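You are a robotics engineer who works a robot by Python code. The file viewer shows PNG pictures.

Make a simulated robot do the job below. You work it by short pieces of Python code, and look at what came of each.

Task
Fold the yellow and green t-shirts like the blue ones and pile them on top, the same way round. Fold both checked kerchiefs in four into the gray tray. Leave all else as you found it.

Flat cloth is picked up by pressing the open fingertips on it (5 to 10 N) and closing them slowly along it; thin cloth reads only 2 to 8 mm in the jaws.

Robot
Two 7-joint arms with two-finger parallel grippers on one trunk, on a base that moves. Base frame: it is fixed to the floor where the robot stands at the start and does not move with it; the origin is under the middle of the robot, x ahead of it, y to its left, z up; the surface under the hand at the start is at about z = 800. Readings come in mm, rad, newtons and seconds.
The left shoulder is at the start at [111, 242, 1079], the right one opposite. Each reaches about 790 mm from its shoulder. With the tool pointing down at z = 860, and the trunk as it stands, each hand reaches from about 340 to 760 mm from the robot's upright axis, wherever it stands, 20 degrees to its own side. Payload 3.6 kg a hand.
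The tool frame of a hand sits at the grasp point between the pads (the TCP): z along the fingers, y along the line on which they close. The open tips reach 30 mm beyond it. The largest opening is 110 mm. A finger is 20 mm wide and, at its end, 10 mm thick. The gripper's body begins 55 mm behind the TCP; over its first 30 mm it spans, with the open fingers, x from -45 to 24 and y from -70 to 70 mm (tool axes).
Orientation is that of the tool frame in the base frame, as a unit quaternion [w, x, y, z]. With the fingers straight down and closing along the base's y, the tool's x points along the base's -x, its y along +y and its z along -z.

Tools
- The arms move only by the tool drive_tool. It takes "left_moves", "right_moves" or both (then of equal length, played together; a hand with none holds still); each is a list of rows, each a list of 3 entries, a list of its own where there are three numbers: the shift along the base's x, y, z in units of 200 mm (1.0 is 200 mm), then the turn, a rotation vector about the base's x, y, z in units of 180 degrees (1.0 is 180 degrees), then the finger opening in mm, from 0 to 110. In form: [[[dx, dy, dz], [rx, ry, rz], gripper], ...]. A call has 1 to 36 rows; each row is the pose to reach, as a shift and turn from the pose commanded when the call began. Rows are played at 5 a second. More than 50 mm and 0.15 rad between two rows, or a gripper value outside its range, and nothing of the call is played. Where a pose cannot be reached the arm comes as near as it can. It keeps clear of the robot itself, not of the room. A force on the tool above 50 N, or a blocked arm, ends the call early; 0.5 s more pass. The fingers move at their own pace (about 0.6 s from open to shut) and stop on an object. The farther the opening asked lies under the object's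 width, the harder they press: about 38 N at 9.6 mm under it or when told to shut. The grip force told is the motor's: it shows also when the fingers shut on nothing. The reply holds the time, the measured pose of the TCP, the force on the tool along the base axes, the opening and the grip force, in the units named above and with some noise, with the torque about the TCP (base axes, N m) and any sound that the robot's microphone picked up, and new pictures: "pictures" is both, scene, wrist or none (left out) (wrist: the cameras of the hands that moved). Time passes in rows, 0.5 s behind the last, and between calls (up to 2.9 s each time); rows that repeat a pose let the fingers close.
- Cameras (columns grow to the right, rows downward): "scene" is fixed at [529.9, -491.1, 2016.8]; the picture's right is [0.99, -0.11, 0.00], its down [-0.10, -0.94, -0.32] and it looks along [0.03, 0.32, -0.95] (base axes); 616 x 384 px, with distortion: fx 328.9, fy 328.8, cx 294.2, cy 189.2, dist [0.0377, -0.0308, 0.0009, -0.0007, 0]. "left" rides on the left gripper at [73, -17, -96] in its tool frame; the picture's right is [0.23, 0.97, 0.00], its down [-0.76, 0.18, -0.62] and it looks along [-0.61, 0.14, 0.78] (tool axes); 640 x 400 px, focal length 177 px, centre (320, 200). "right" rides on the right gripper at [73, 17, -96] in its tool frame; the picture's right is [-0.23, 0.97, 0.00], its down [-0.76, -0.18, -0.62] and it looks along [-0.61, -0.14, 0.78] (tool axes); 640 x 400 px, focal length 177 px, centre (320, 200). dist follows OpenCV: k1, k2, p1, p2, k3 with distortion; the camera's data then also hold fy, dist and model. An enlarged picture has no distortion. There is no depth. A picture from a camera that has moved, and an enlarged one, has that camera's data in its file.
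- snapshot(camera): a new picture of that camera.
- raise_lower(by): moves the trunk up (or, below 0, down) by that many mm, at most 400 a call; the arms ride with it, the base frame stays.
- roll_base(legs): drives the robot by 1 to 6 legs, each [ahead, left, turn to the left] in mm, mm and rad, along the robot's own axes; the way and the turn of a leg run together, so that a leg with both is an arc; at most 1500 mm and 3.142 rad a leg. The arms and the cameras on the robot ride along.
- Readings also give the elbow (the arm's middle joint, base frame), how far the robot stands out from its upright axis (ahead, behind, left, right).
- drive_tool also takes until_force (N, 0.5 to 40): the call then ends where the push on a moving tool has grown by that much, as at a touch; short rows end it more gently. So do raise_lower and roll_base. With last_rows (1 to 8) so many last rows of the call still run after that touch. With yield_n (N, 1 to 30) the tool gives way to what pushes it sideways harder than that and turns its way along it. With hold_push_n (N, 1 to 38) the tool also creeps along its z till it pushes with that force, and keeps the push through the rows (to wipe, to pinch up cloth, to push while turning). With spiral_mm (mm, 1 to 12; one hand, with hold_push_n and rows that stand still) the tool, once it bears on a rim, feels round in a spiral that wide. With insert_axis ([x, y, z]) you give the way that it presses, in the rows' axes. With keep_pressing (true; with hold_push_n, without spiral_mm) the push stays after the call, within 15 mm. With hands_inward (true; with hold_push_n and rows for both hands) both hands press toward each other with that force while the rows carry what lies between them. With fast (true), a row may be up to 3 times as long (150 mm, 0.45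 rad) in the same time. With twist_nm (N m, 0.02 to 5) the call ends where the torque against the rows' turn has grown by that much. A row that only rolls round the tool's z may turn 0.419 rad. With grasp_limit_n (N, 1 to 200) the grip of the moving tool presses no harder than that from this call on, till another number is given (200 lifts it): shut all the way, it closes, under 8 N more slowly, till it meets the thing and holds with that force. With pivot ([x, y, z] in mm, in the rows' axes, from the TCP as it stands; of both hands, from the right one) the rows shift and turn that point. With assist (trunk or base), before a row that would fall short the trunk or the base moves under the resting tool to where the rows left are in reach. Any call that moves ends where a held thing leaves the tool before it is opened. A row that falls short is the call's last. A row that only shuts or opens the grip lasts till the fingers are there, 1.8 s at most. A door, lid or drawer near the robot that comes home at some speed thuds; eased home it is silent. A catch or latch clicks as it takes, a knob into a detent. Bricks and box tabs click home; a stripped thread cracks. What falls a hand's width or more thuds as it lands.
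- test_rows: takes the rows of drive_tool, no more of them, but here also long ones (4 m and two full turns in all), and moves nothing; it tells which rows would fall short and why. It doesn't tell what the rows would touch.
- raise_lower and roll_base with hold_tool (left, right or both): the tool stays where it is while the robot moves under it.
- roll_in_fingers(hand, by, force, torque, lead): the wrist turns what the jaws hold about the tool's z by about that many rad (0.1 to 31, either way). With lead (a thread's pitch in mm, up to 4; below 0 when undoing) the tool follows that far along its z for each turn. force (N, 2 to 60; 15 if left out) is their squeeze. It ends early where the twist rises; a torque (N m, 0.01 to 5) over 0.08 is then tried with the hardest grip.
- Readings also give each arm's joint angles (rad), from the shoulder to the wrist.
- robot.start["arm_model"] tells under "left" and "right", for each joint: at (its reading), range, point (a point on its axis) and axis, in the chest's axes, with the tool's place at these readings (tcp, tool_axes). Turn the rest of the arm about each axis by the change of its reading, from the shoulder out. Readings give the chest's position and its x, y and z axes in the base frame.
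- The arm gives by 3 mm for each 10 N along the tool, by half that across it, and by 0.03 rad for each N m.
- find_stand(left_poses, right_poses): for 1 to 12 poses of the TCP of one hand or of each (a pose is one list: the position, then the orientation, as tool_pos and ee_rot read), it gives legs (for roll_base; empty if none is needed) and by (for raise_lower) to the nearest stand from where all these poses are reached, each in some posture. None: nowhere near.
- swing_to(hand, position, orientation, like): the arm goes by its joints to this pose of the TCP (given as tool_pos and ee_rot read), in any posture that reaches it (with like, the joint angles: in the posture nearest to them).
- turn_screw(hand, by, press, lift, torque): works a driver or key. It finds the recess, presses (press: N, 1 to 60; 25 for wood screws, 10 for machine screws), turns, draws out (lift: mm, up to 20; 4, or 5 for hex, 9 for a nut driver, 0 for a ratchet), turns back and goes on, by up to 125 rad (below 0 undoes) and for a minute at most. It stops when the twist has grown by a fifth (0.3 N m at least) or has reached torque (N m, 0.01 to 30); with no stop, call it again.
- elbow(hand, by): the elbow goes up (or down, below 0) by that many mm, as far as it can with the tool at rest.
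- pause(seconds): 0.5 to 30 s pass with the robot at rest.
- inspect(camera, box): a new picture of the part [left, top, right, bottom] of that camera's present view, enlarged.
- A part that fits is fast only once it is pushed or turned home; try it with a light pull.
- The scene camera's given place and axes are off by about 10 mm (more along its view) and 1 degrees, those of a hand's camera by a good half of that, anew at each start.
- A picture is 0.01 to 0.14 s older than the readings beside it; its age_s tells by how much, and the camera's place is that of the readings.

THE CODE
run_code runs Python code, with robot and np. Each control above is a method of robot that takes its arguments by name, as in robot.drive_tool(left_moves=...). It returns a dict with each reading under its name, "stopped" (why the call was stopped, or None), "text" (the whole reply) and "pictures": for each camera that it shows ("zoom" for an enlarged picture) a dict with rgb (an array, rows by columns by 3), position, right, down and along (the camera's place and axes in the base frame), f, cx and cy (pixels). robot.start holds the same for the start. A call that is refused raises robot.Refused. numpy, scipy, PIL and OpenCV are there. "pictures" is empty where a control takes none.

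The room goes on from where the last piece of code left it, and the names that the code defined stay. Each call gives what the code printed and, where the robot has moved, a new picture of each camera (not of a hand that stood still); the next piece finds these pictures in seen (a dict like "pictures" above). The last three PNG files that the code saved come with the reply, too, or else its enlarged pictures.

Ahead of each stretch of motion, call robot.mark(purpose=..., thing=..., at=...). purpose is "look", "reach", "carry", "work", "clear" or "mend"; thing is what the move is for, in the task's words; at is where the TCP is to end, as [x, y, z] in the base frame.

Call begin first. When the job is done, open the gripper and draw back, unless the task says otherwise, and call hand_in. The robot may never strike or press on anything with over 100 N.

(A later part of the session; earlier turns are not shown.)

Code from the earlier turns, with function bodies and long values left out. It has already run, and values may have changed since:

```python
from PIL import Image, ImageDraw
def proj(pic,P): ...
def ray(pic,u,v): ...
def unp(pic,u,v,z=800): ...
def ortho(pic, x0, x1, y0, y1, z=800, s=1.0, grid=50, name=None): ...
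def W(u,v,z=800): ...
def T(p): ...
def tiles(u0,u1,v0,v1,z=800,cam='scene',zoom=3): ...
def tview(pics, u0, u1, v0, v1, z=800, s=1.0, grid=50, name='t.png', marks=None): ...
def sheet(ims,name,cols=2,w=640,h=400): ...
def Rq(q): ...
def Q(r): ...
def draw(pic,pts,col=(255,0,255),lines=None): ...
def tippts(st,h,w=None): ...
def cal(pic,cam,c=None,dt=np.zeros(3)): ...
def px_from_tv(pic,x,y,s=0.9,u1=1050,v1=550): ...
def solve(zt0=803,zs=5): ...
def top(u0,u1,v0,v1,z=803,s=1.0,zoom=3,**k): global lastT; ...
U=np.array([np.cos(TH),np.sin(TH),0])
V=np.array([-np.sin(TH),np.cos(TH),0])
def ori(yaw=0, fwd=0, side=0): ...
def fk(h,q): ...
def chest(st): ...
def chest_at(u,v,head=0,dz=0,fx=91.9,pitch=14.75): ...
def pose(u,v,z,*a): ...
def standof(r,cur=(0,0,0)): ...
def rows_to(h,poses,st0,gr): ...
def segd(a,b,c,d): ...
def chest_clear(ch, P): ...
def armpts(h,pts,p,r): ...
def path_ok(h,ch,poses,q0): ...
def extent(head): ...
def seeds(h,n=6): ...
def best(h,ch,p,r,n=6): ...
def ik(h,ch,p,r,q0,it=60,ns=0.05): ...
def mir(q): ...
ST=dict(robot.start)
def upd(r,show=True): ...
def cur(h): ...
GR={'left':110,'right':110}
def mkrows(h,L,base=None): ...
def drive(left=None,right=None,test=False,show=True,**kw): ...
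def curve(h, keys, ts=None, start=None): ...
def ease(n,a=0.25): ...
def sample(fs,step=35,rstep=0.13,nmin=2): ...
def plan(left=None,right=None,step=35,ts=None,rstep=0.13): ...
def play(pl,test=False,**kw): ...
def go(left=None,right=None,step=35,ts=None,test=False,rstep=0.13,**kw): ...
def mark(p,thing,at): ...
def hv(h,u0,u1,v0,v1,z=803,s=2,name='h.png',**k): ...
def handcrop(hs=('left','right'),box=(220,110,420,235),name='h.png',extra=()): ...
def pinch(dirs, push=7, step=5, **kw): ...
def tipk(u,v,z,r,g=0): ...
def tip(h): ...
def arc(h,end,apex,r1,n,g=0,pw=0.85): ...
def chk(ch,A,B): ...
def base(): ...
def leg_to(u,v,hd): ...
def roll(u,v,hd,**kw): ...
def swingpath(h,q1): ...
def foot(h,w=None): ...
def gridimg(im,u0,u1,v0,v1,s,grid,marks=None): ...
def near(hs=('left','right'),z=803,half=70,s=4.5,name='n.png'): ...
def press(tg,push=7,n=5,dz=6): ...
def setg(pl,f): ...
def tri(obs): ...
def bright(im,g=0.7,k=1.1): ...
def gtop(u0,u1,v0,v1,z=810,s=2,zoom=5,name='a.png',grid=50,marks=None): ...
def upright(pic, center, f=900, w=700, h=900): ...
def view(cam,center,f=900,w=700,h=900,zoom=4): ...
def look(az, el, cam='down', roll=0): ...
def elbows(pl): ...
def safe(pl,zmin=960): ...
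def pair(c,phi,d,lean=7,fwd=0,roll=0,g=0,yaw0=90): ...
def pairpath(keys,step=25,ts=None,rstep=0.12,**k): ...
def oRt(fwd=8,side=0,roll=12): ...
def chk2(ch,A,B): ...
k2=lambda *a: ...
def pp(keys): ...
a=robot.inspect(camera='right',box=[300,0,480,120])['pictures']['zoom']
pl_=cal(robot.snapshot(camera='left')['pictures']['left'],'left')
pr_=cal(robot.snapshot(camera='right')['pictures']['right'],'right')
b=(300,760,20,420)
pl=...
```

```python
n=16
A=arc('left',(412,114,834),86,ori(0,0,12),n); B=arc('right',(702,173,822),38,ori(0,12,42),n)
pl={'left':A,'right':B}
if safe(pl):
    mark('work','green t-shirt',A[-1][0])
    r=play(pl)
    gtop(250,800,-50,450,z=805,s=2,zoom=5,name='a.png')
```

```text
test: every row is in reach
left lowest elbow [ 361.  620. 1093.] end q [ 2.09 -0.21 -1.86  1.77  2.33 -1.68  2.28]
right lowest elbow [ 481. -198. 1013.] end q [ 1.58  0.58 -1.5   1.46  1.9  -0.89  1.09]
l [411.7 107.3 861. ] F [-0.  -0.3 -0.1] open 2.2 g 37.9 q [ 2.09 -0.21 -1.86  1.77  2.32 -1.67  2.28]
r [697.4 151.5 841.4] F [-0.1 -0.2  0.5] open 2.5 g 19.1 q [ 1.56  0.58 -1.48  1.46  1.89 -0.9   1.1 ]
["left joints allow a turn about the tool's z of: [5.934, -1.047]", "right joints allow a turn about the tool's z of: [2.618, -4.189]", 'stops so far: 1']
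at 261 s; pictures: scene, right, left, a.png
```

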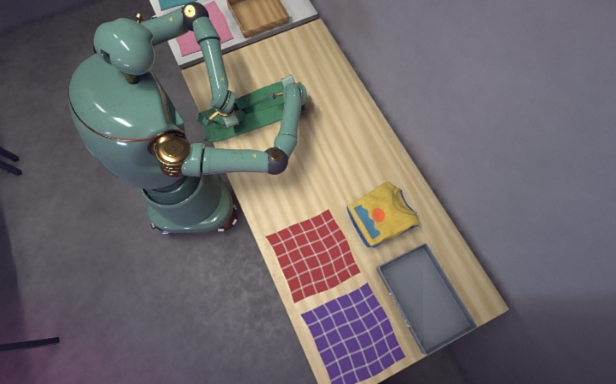

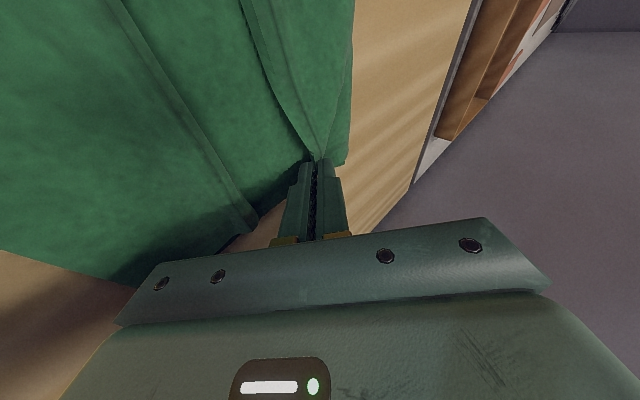

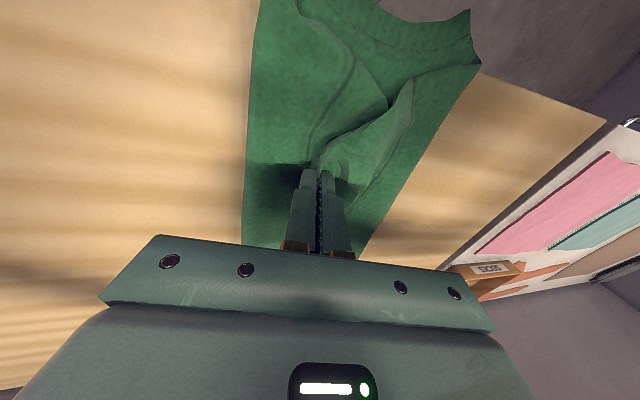

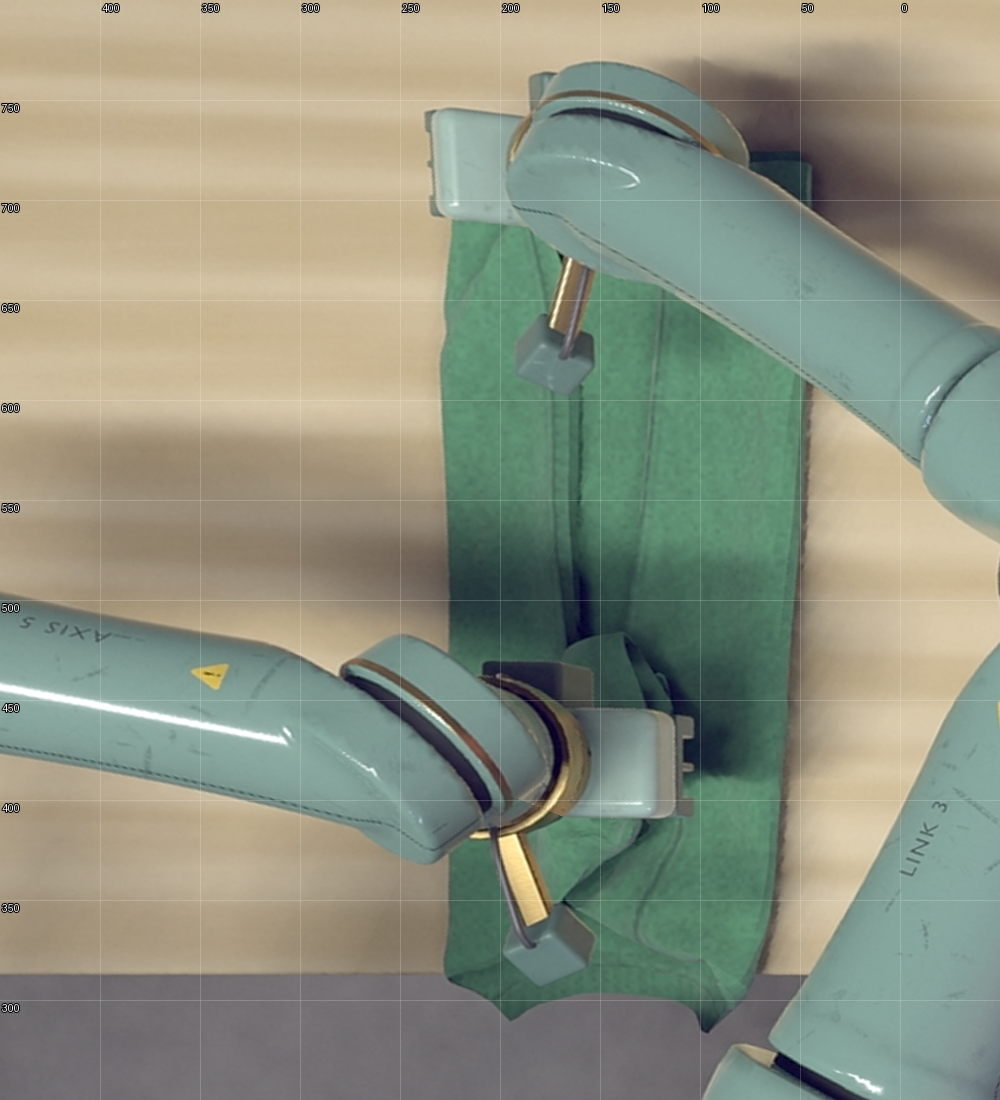

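```python
pl_=cal(robot.snapshot(camera='left')['pictures']['left'],'left')
pr_=cal(robot.snapshot(camera='right')['pictures']['right'],'right')
b=(270,760,0,280)
sheet([gridimg(bright(tview([pl_],*b,808,2,name=None),0.75,1.0),*b,2,20,None),gridimg(bright(tview([pr_],*b,808,2,name=None),0.75,1.0),*b,2,20,None)],'b.png',w=560,h=980)
handcrop(box=(180,20,460,195))
```

```text
at 261 s; pictures: b.png, h.png
```

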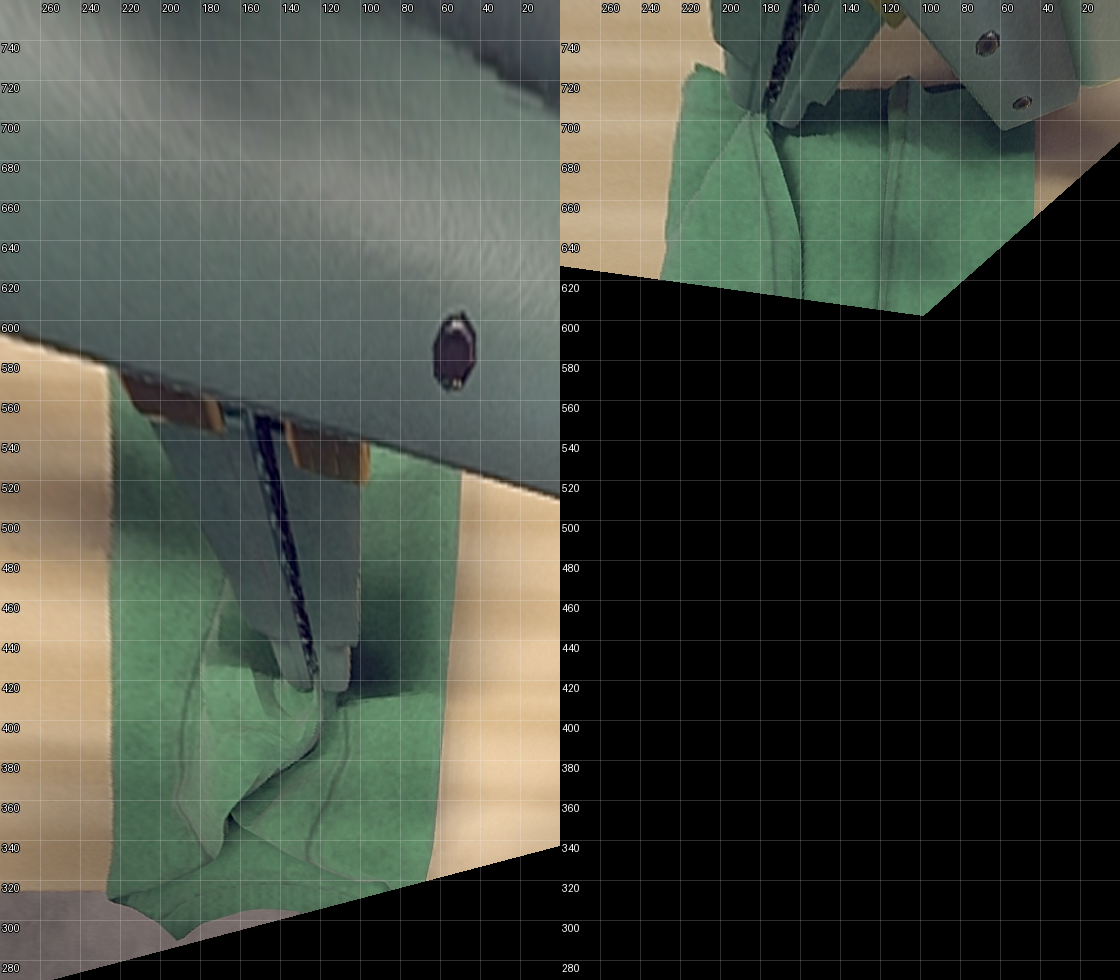

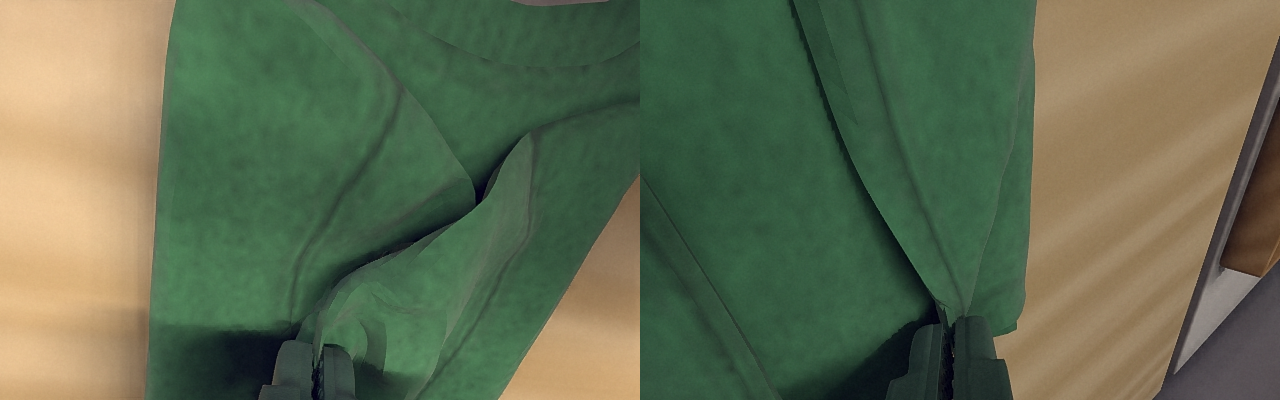

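```python
rl,rr=cur('left')[1],cur('right')[1]
A=[tipk(412,112,833,rl,0),tipk(412,110,832,rl,0),tipk(412,108,833,rl,12),tipk(412,103,837,rl,22),tipk(412,95,848,rl,24)]
B=[tipk(701,168,821,rr,0),tipk(701,164,820,rr,0),tipk(701,161,821,rr,12),tipk(701,153,824,rr,22),tipk(701,140,833,rr,24)]
HP=pair((712,127,850),0,65,7,0,g=30)
fl=curve('left',[tipk(425,95,885,ori(-8,0,8),28),tipk(570,170,915,ori(-50,0,0),30),HP['left']],ts=[0.2,0.6,1],start=A[-1])
fr=curve('right',[tipk(702,110,860,ori(8,10,36),28),tipk(706,62,885,ori(50,4,20),30),HP['right']],ts=[0.2,0.6,1],start=B[-1])
o=sample([fl,fr],38,0.14)
pl={'left':A+o[0],'right':B+o[1]}
print(len(pl['left']))
if safe(pl):
    mark('clear','green t-shirt',A[-1][0])
    r=drive(left=A+o[0][:2],right=B+o[1][:2],show=False)
    mark('reach','green t-shirt',HP['left'][0])
    r=drive(left=o[0][2:],right=o[1][2:])
    near(z=806); gtop(250,800,-50,450,z=805,s=2,zoom=5,name='a.png')
```

```text
22
test: every row is in reach
left lowest elbow [ 454.  380. 1046.] end q [ 1.7  -0.2  -1.14  0.49  1.86 -1.96 -0.4 ]
right lowest elbow [ 478. -206. 1008.] end q [ 1.75  0.46 -1.47  1.2   2.14 -1.84 -0.14]
l [712.4 195.6 880.1] F [0.  0.1 0.3] open 28.8 g 0.0 q [ 1.71 -0.22 -1.17  0.47  1.88 -1.95 -0.41]
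r [711.3  57.9 879.6] F [-0.2 -0.3  0. ] open 31.0 g 0.1 q [ 1.74  0.47 -1.45  1.21  2.13 -1.84 -0.14]
["left joints allow a turn about the tool's z of: [2.618, -3.491]", "right joints allow a turn about the tool's z of: [3.665, -3.142]", 'stops so far: 1']
at 268 s; pictures: scene, right, left, n.png, a.png
```

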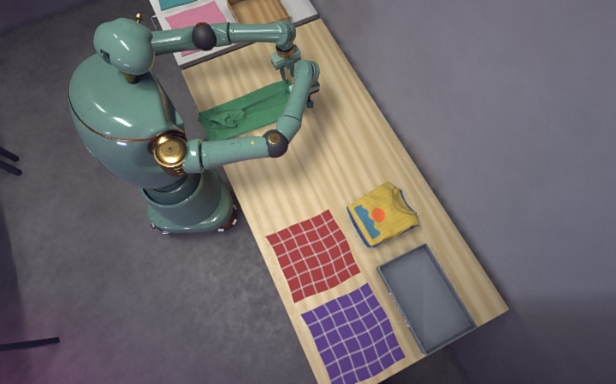

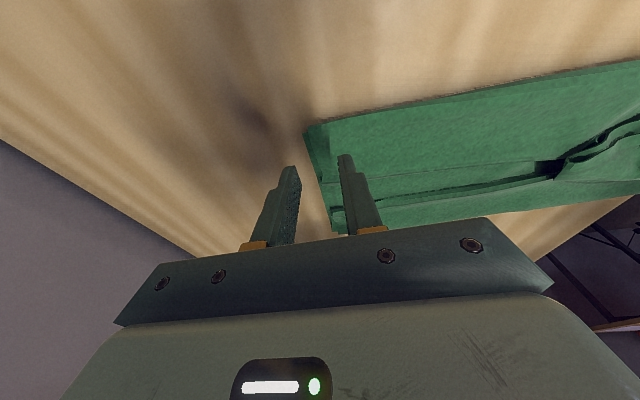

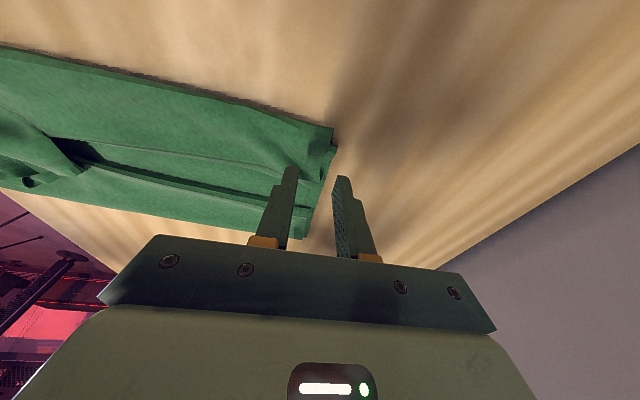

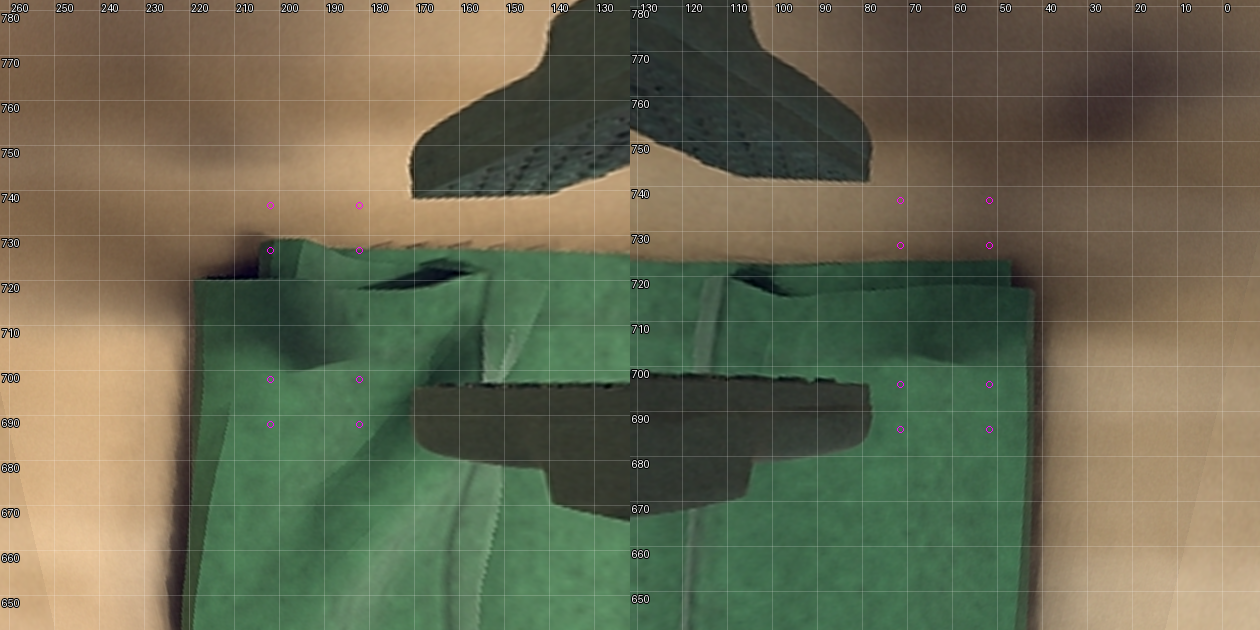

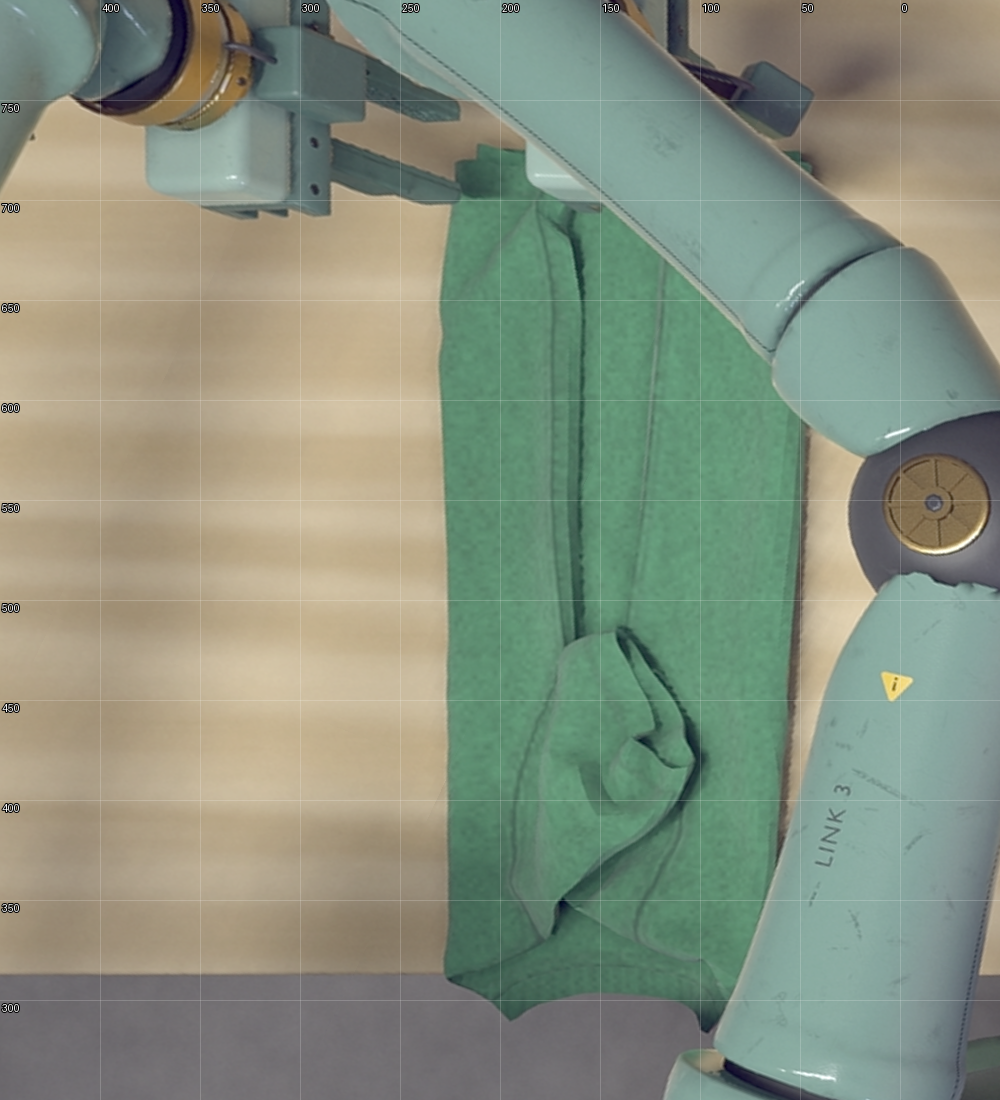

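```python
mark('reach','green t-shirt',W(714,194,831))
rl=pair((712,127,850),0,65,7,0)['left'][1]; rr=pair((712,127,850),0,65,7,0)['right'][1]
r=drive(left=[tipk(714,191,832,rl,33),tipk(714.5,191,818,rl,33)],right=[tipk(710,62,832,rr,33),tipk(709.5,62,818,rr,33)],show=False)
r=press({'left':(714.5,191,800,rl),'right':(709.5,62,800,rr)})
print(tip('left'),tip('right'))
handcrop(name='g.png')
mark('work','green t-shirt',W(700,194,831))
r=pinch({'left':-U,'right':-U})
print(tip('left'),tip('right'))
handcrop()
```

```text
l [713.8 193.5 832.8] F [ 1.2 -0.6  7. ] open 32.8 g 0.2 q [ 1.68 -0.31 -1.18  0.24  1.78 -1.79 -0.6 ]
r [709.5  58.5 831.9] F [-0.8 -1.5  6.7] open 34.0 g 0.3 q [ 1.67  0.46 -1.48  1.2   2.04 -1.74 -0.19]
["left joints allow a turn about the tool's z of: [2.443, -3.665]", "right joints allow a turn about the tool's z of: [3.665, -2.967]", 'stops so far: 1']
[713.665 190.071 803.   ] [709.579  62.04  802.106]
l [700.1 193.2 832.8] F [ 2.3 -0.5  7.7] open 4.0 g 14.8 q [ 1.6  -0.14 -1.19  0.63  1.8  -1.88 -0.37]
r [695.2  59.3 831.9] F [2.  0.2 7. ] open 4.0 g 25.9 q [ 1.67  0.49 -1.49  1.29  2.03 -1.73 -0.14]
["left joints allow a turn about the tool's z of: [2.618, -3.316]", "right joints allow a turn about the tool's z of: [3.665, -2.967]", 'stops so far: 1']
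[700.167 189.576 803.023] [695.389  62.844 802.109]
at 272 s; pictures: scene, right, left, g.png, h.png
```

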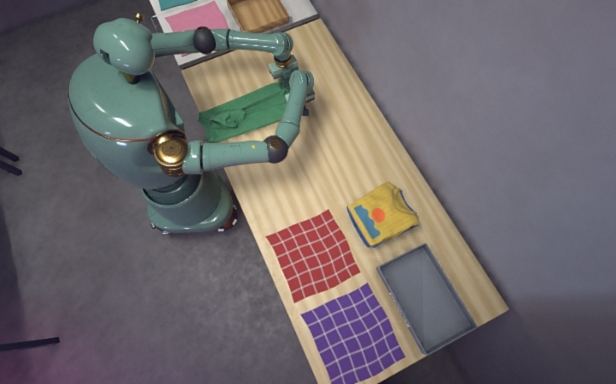

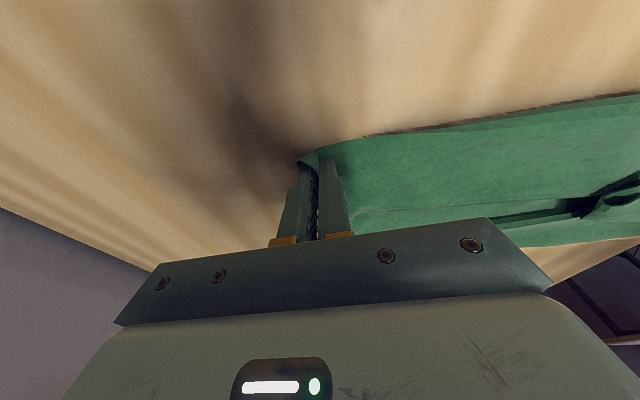

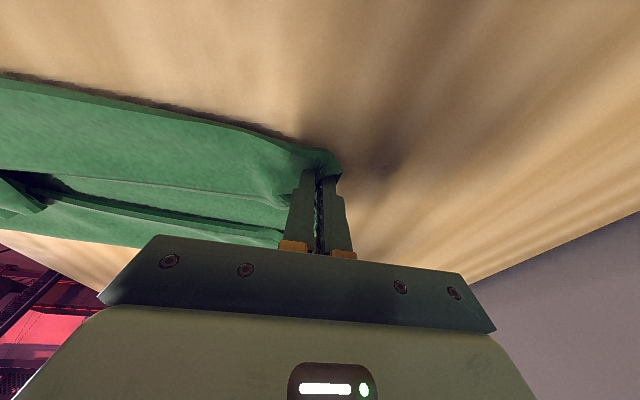

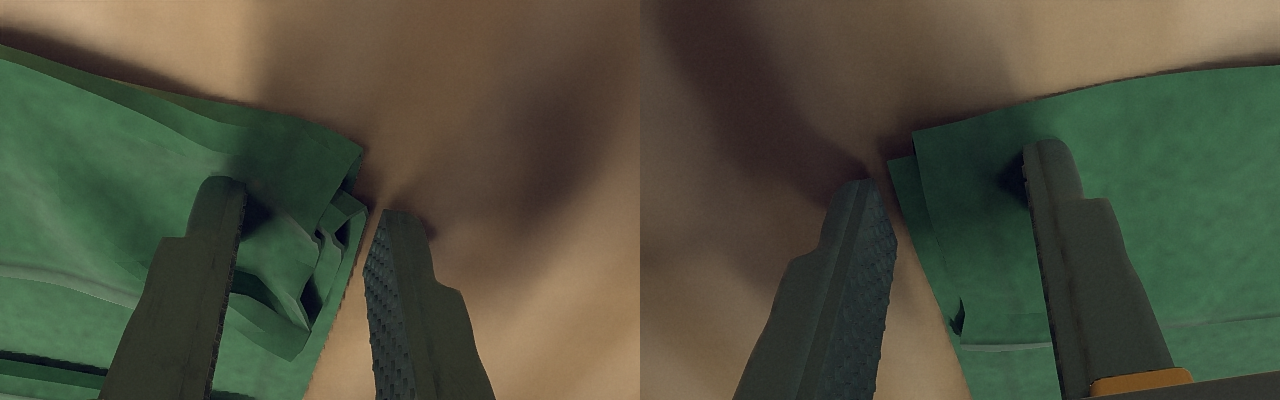

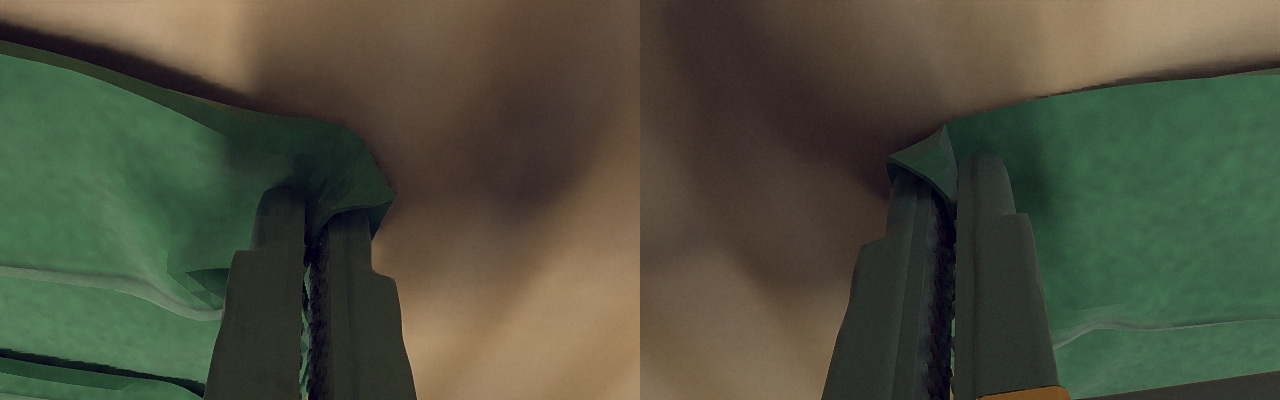

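```python
print(tip('left'),tip('right'),GR,ST['left_opening'],ST['right_opening'],base())
LIFT=[(697.8,126.2,802.5,-2.2,63.4,7,0),(692,127,850,-2.2,64,7,3),(688,128,920,-2.2,64,7,8),(686,128,985,-2.2,64,7,12)]
pl=pairpath(LIFT,step=25)
print(len(pl['left']),safe(pl))
d=pair(LIFT[0][:3],*LIFT[0][3:])
for h in d: print(T(d[h][0]),T(cur(h)[0]),np.degrees((d[h][1]*cur(h)[1].inv()).magnitude()))
for uend in (380,400,420):
    print(uend,[chk2(chest(ST),*pp([(686,128,985,-2,64,7,12),(600,132,990,-2,64,7,5),(480,136,930,-2,64,7,0),(uend,140,840,-2,64,7,0,ro)])) for ro in (0,)])
```

```text
[700.167 189.576 803.023] [695.389  62.844 802.109] {'left': 0, 'right': 0} 4.0 4.0 (np.float64(58.88906013841352), np.float64(144.8334512328361), np.float64(6.768509221860883))
test: every row is in reach
left lowest elbow [ 448.  365. 1023.] end q [ 1.85  0.03 -1.15  1.08  2.03 -2.13  0.01]
right lowest elbow [ 494. -177. 1042.] end q [ 2.02  0.58 -1.48  1.54  2.21 -1.92  0.17]
9 True
[700.374 193.207 832.276] [700.139 193.231 832.8  ] 1.9778037085989024
[695.226  59.193 832.276] [695.193  59.313 831.9  ] 2.4056451437079156
380 ['  0, 26 c 49 d135']
400 ['  0,  9 c 54 d135']
420 ['  0,  0 c 66 d135']
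at 272 s; pictures: scene
```

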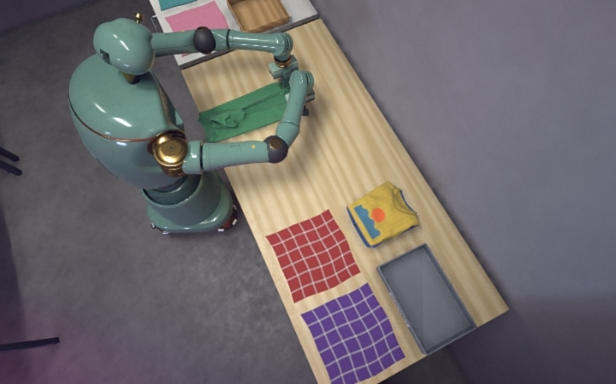

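```python
LIFT=[(697.8,126.2,802.5,-1,63.4,7,0),(696,126.5,850,-2,64,7,3),(696,127,920,-2.2,64,7,8),(696,127,985,-2.2,64,7,12)]
pl=pairpath(LIFT,step=25)
if safe(pl):
    mark('work','green t-shirt',pl['left'][-1][0])
    r=play(pl)
    gtop(250,800,-50,450,z=805,s=2,zoom=5,name='a.png')
```

```text
test: every row is in reach
left lowest elbow [ 448.  365. 1023.] end q [ 1.85 -0.   -1.14  1.    2.01 -2.12 -0.05]
right lowest elbow [ 494. -175. 1041.] end q [ 2.02  0.56 -1.47  1.49  2.2  -1.92  0.14]
l [ 692.7  195.5 1011.4] F [-0.3 -0.1 -0.3] open 3.8 g 14.3 q [ 1.84 -0.   -1.13  1.01  2.   -2.13 -0.04]
r [ 686.8   59.3 1011. ] F [-0.1  0.3 -0.4] open 4.0 g 25.6 q [ 2.    0.56 -1.46  1.49  2.2  -1.93  0.15]
["left joints allow a turn about the tool's z of: [3.142, -3.491]", "right joints allow a turn about the tool's z of: [3.491, -3.665]", 'stops so far: 1']
at 274 s; pictures: scene, right, left, a.png
```

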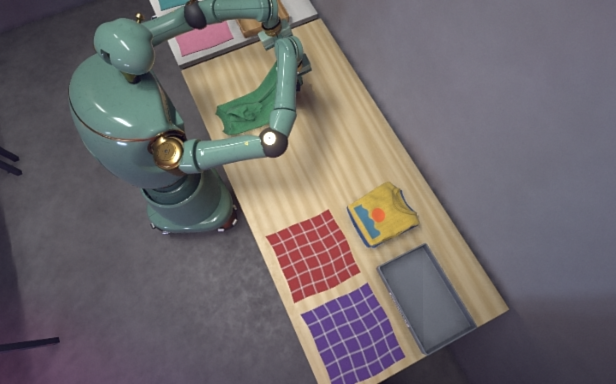

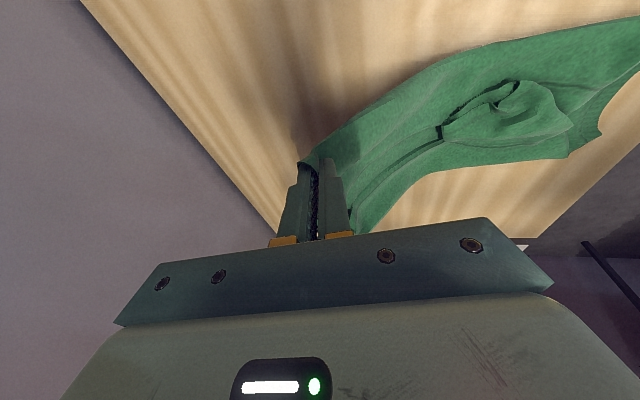

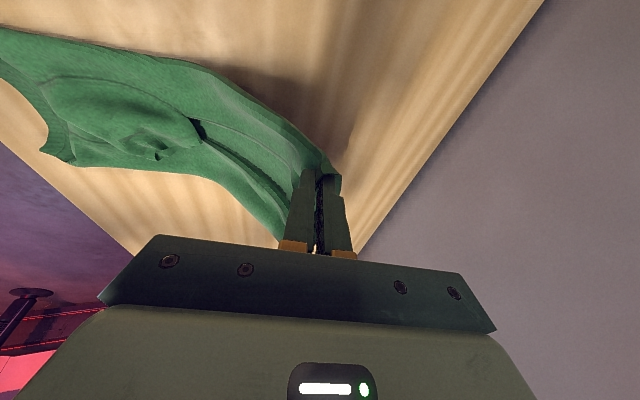

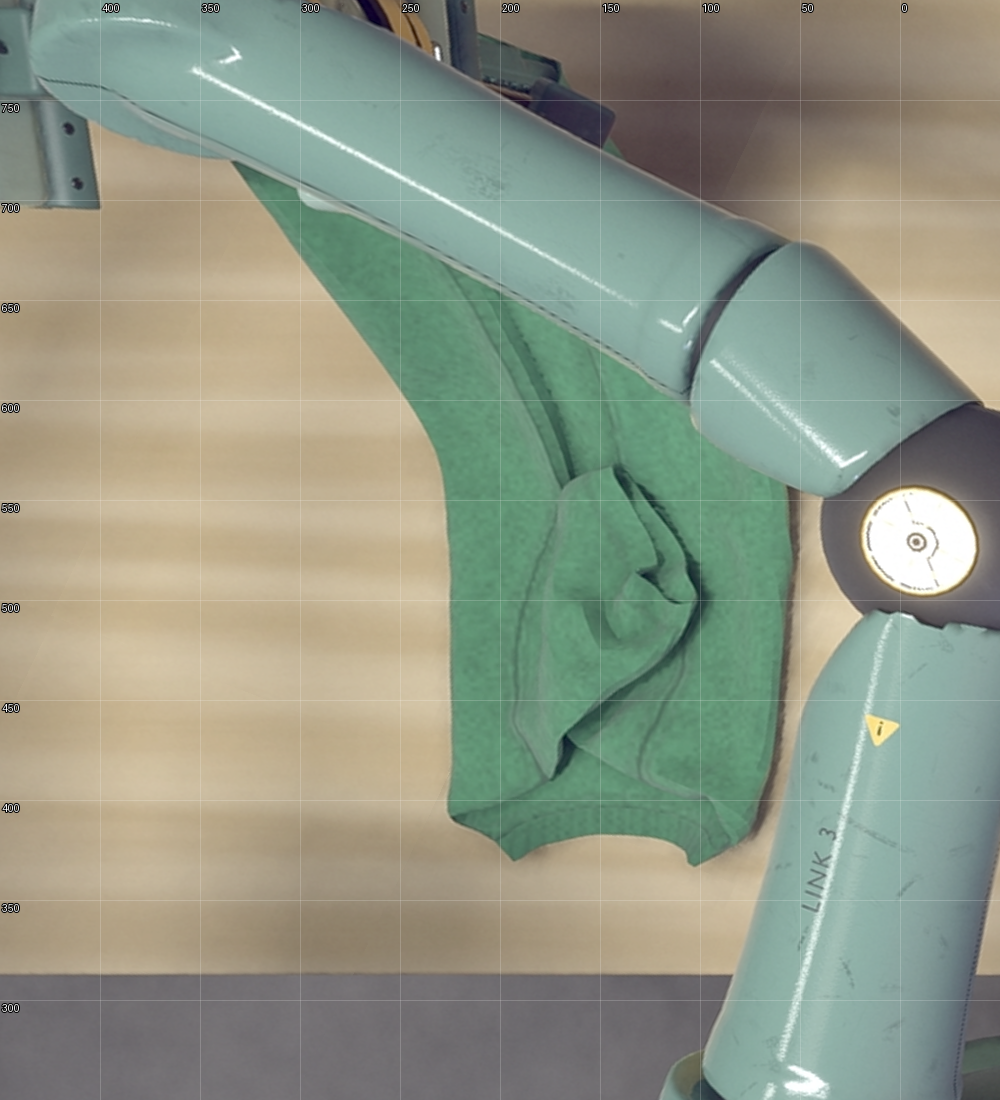

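```python
def HFk(uend,fw,lean=7):
    return [(696,127,985,-2.2,64,7,12),(640,130,990,-2.2,64,7,10),(560,134,975,-2.2,64,7,8),(480,138,930,-2.2,64,lean,fw*0.7+2),(432,140,875,-2.2,64,lean,fw),(uend,141,832,-2.2,64,lean,fw),(uend-15,141.5,834,-2.2,64,lean,fw),(uend-32,142,850,-2.2,64,lean,fw),(uend-32,142,890,-2.2,64,lean,fw)]
for fw in (-6,0,8,16):
  for lean in (7,14):
    pl=pairpath(HFk(412,fw,lean),step=35)
    print('fw',fw,'lean',lean,len(pl['left'])); r=play(pl,test=True)
```

```text
fw -6 lean 7 17
test: every row is in reach
fw -6 lean 14 17
test: right hand would fall short: row 14, 15, 16, 17 (row 14: joint 4 at its end (1 is at the shoulder); short by 9.0 mm and 0.0 rad; the last pose is in reach with the trunk moved by 50.0 mm; with assist the robot looks for a place from which the rows are in reach)
fw 0 lean 7 17
test: right hand would fall short: row 14, 15, 16, 17 (row 14: joint 4 at its end (1 is at the shoulder); short by 15.0 mm and 0.0 rad; the last pose is in reach with the trunk moved by 50.0 mm; with assist the robot looks for a place from which the rows are in reach)
fw 0 lean 14 17
test: right hand would fall short: row 13, 14, 15, 16, 17 (row 13: joint 4 at its end (1 is at the shoulder); short by 9.0 mm and 0.0 rad; the last pose is in reach with the trunk moved by 100.0 mm; with assist the robot looks for a place from which the rows are in reach)
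fw 8 lean 7 17
test: right hand would fall short: row 12, 13, 14, 15, 16, 17 (row 12: joint 4 at its end (1 is at the shoulder); short by 12.0 mm and 0.0 rad; the last pose is in reach with the trunk moved by 100.0 mm; with assist the robot looks for a place from which the rows are in reach)
fw 8 lean 14 17
test: right hand would fall short: row 11, 12, 13, 14, 15, 16, 17 (row 11: joint 4 at its end (1 is at the shoulder); short by 11.0 mm and 0.0 rad; the last pose is in reach with the trunk moved by 150.0 mm; with assist the robot looks for a place from which the rows are in reach)
fw 16 lean 7 17
test: right hand would fall short: row 11, 12, 13, 14, 15, 16, 17 (row 11: joint 4 at its end (1 is at the shoulder); short by 26.0 mm and 0.017 rad; the last pose is in reach with the trunk moved by 150.0 mm; with assist the robot looks for a place from which the rows are in reach)
fw 16 lean 14 17
test: left hand would fall short: row 14, 15, 16, 17 (row 14: joint 4 at its end (1 is at the shoulder); short by 10.0 mm and 0.0 rad; the last pose is in reach with the trunk moved by 50.0 mm; with assist the robot looks for a place from which the rows are in reach)
right hand would fall short: row 10, 11, 12, 13, 14, 15, 16, 17 (row 10: joint 4 at its end (1 is at the shoulder); short by 12.0 mm and 0.017 rad; the last pose is in reach with the trunk moved by 150.0 mm; with assist the robot looks for a place from which the rows are in reach)
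at 274 s; pictures: scene
```

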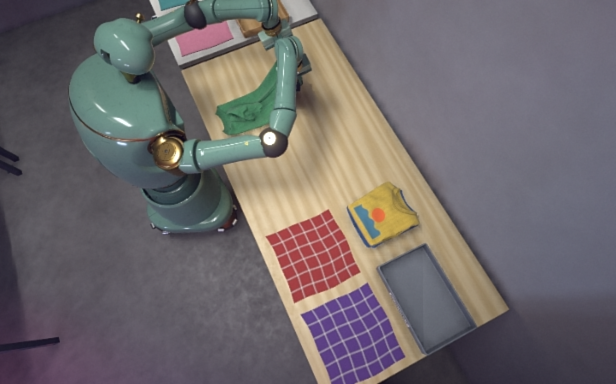

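```python
pl=pairpath([(696,127,985,-2.2,64,7,12),(697,127,1020,-2.2,64,7,14),(684,127.5,1019,-2.2,64,7,14),(655,129,1000,-2.2,64,7,12)],step=20)
if safe(pl):
    mark('work','green t-shirt',pl['left'][-1][0])
    r=play(pl)
    gtop(350,750,0,300,z=805,s=2.5,zoom=5,name='a.png')
```

```text
test: every row is in reach
left lowest elbow [ 452.  435. 1103.] end q [ 1.87  0.1  -1.16  1.26  2.14 -2.19  0.17]
right lowest elbow [ 485. -192. 1143.] end q [ 2.07  0.62 -1.48  1.66  2.27 -1.95  0.28]
l [ 650.6  196.8 1028.5] F [0.3 0.2 0.1] open 3.8 g 14.3 q [ 1.87  0.1  -1.17  1.27  2.14 -2.18  0.17]
r [ 646.2   62.  1028.8] F [ 0.1 -0.  -0.2] open 4.0 g 24.9 q [ 2.07  0.62 -1.48  1.67  2.27 -1.94  0.28]
["left joints allow a turn about the tool's z of: [3.491, -3.491]", "right joints allow a turn about the tool's z of: [3.316, -3.84]", 'stops so far: 1']
at 276 s; pictures: scene, right, left, a.png
```

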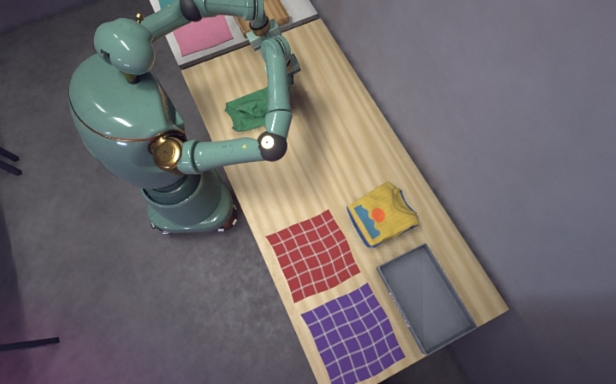

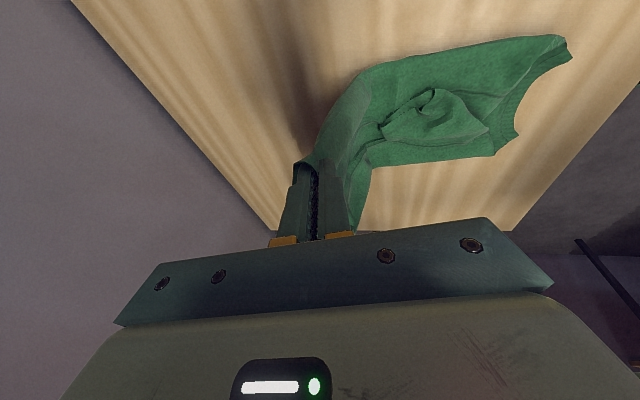

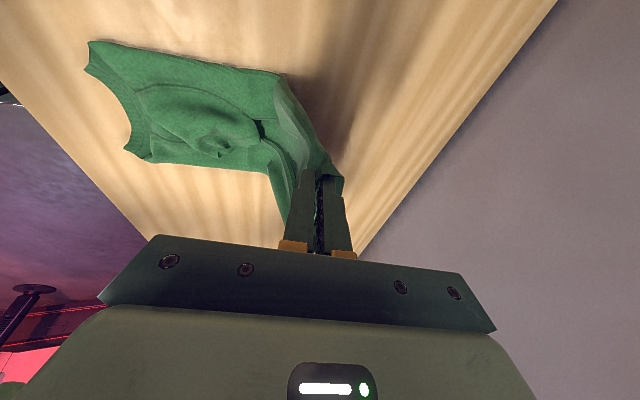

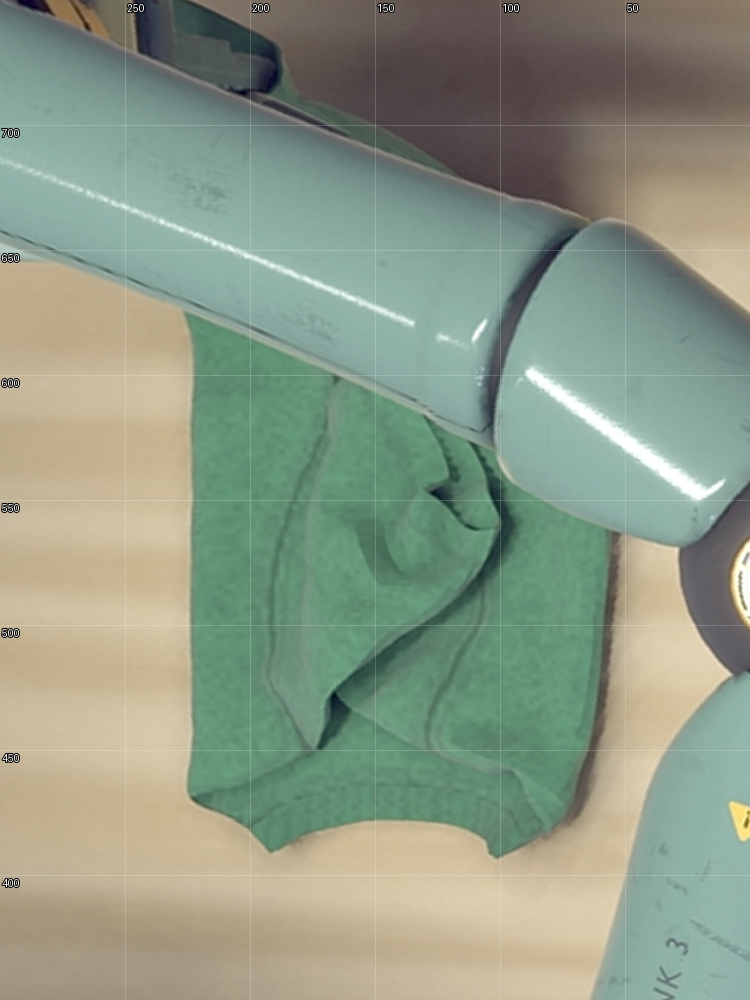

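```python
def HFk(fw): return [(655,129,1000,-2.2,64,7,12),(615,131,980,-2,64,7,11),(555,134,950,-1.5,64,7,9),(495,136.5,898,-1,64,7,fw+1),(462,138,855,-1,64,7,fw),(451,138,832,-1,64,7,fw)]
for fw in (8,5,2):
    pl=pairpath(HFk(fw)+[(435,138,833,-1,64,7,fw),(418,138,848,-1,64,7,fw-2),(416,138,885,-1,64,7,fw-4)],step=30); print(fw); ok=safe(pl)
    if ok: break
FW=fw
if ok:
    pl=pairpath(HFk(fw),step=28)
    mark('work','green t-shirt',pl['left'][-1][0])
    r=play(pl)
    gtop(350,750,0,300,z=815,s=2.5,zoom=5,name='a.png'); near(z=815,half=110,s=2.8)
```

```text
8
test: right hand would fall short: row 13, 14 (row 13: joint 4 at its end (1 is at the shoulder); short by 23.0 mm and 0.035 rad; another posture of the arm reaches the last pose; with assist the robot looks for a place from which the rows are in reach)
left lowest elbow [ 422.  515. 1002.] end q [ 1.72  0.36 -1.39  2.26  2.16 -2.01  0.84]
right lowest elbow [ 472. -236. 1071.] end q [ 2.29  0.64 -1.91  2.48  2.06 -1.38  0.73]
5
test: every row is in reach
left lowest elbow [ 422.  514. 1002.] end q [ 1.72  0.36 -1.38  2.22  2.21 -2.    0.81]
right lowest elbow [ 470. -239. 1070.] end q [ 1.99  0.71 -1.62  2.48  2.14 -1.67  0.83]
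l [449.4 206.2 861.6] F [ 0.4 -0.1  0.2] open 3.8 g 14.2 q [ 1.58  0.37 -1.43  2.15  1.96 -1.98  0.69]
r [446.7  70.2 861.4] F [ 0.2 -0.2  0.2] open 4.0 g 25.7 q [ 1.81  0.73 -1.67  2.42  1.87 -1.69  0.79]
["left joints allow a turn about the tool's z of: [4.014, -2.443]", "right joints allow a turn about the tool's z of: [2.269, -4.363]", 'stops so far: 1']
at 279 s; pictures: scene, right, left, a.png, n.png
```

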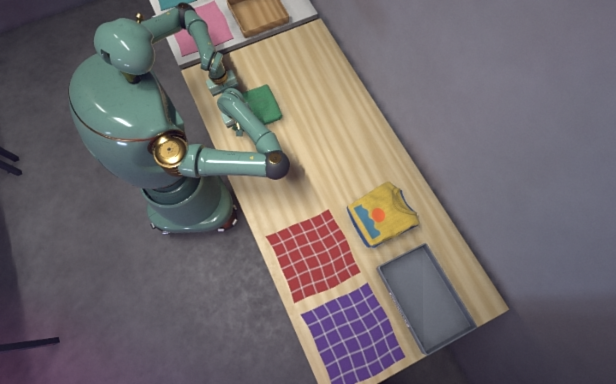

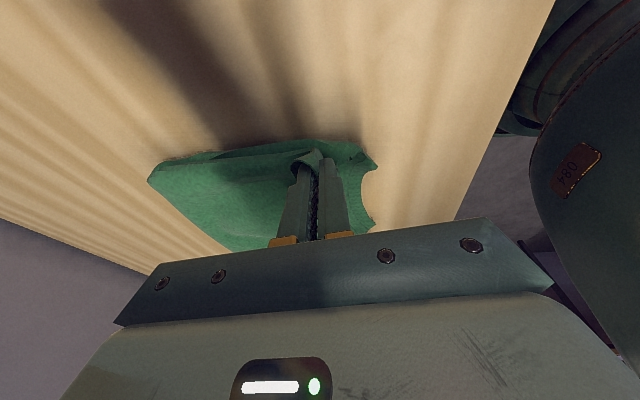

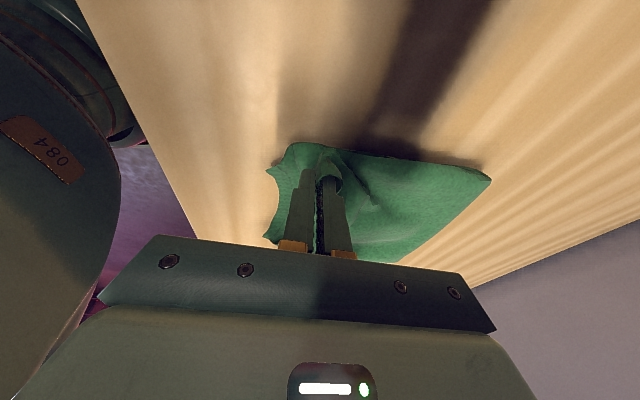

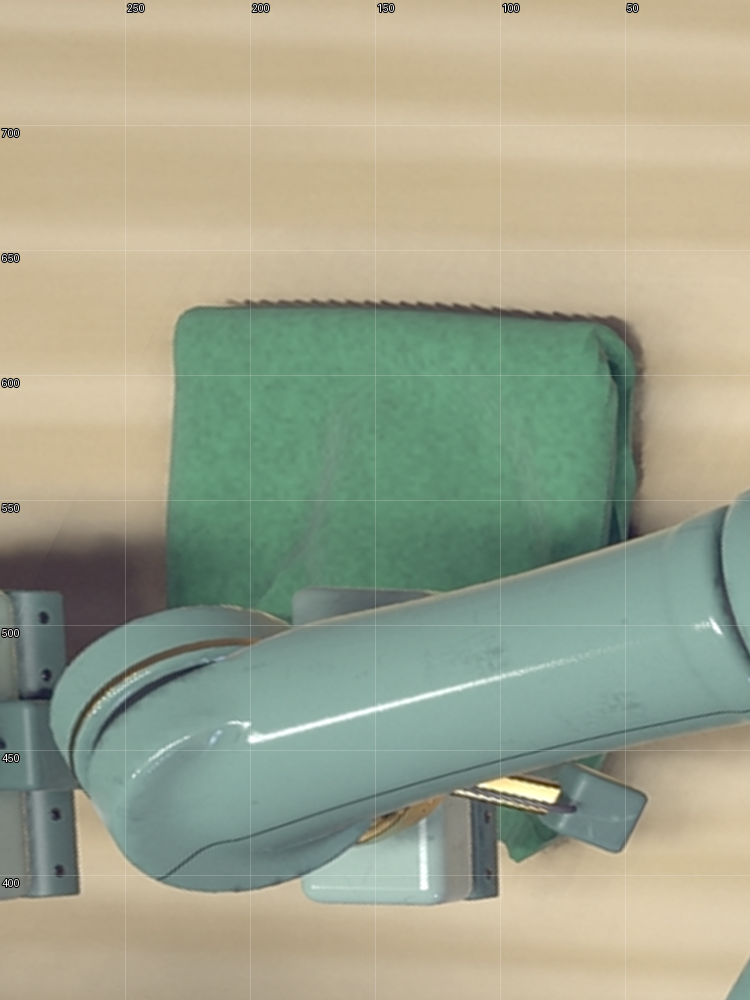

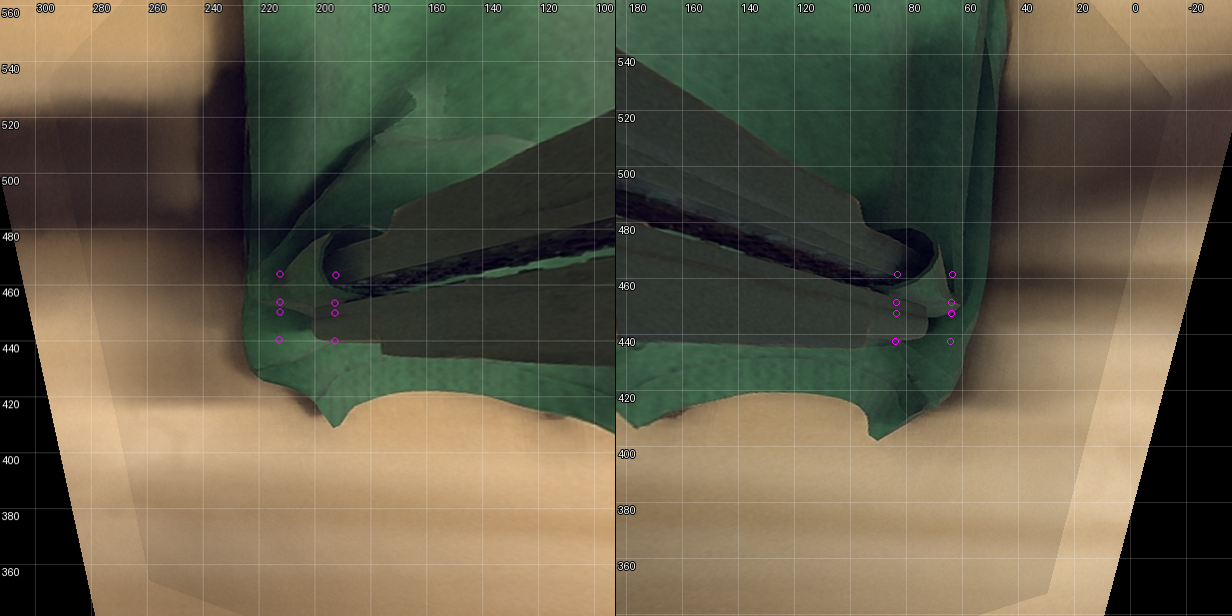

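```python
def PK(*k,g=0): return pair(k[:3],*k[3:],g=g)
rel=[PK(449,138,828,-1,64,7,5,g=0),PK(446,138,826,-1,64,7,5,g=12),PK(439,138,825,-1,64,7,5,g=20),PK(429,138,826,-1,64,7,4,g=20),PK(418,138,830,-1,64,7,3,g=20),PK(411,138,842,-1,64,7,1,g=20)]
p2=pairpath([(411,138,842,-1,64,7,1),(416,138,880,-1,64,7,0),(510,138,900,-1.5,66,7,0),(595,138,878,-2,67,7,0),(607,138,858,-2,67,7,0)],step=35)
setg(p2,lambda i,n:20+20*min(1,max(0,(i-1)/(n-4))))
pl={h:[k[h] for k in rel]+p2[h] for h in('left','right')}
if safe(pl):
    mark('clear','green t-shirt',p2['left'][1][0])
    r=drive(**{h:pl[h][:8] for h in pl},show=False)
    mark('reach','green t-shirt',p2['left'][-1][0])
    r=drive(**{h:pl[h][8:] for h in pl})
    gtop(350,750,0,300,z=815,s=2.5,zoom=5,name='a.png'); near(z=815,half=70)
```

```text
test: every row is in reach
left lowest elbow [ 422.  516. 1002.] end q [ 1.61  0.19 -1.26  1.41  2.08 -2.09  0.16]
right lowest elbow [ 472. -236. 1066.] end q [ 1.87  0.65 -1.63  1.77  2.15 -1.7   0.21]
l [609.7 208.2 887.2] F [ 0.3 -0.3  0.3] open 40.0 g 0.0 q [ 1.62  0.19 -1.27  1.4   2.09 -2.07  0.15]
r [604.7  66.8 887.7] F [-0.1  0.   0.2] open 40.0 g 0.0 q [ 1.81  0.65 -1.55  1.77  2.14 -1.76  0.24]
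["left joints allow a turn about the tool's z of: [3.491, -3.491]", "right joints allow a turn about the tool's z of: [3.316, -3.84]", 'stops so far: 1']
at 283 s; pictures: scene, right, left, a.png, n.png
```

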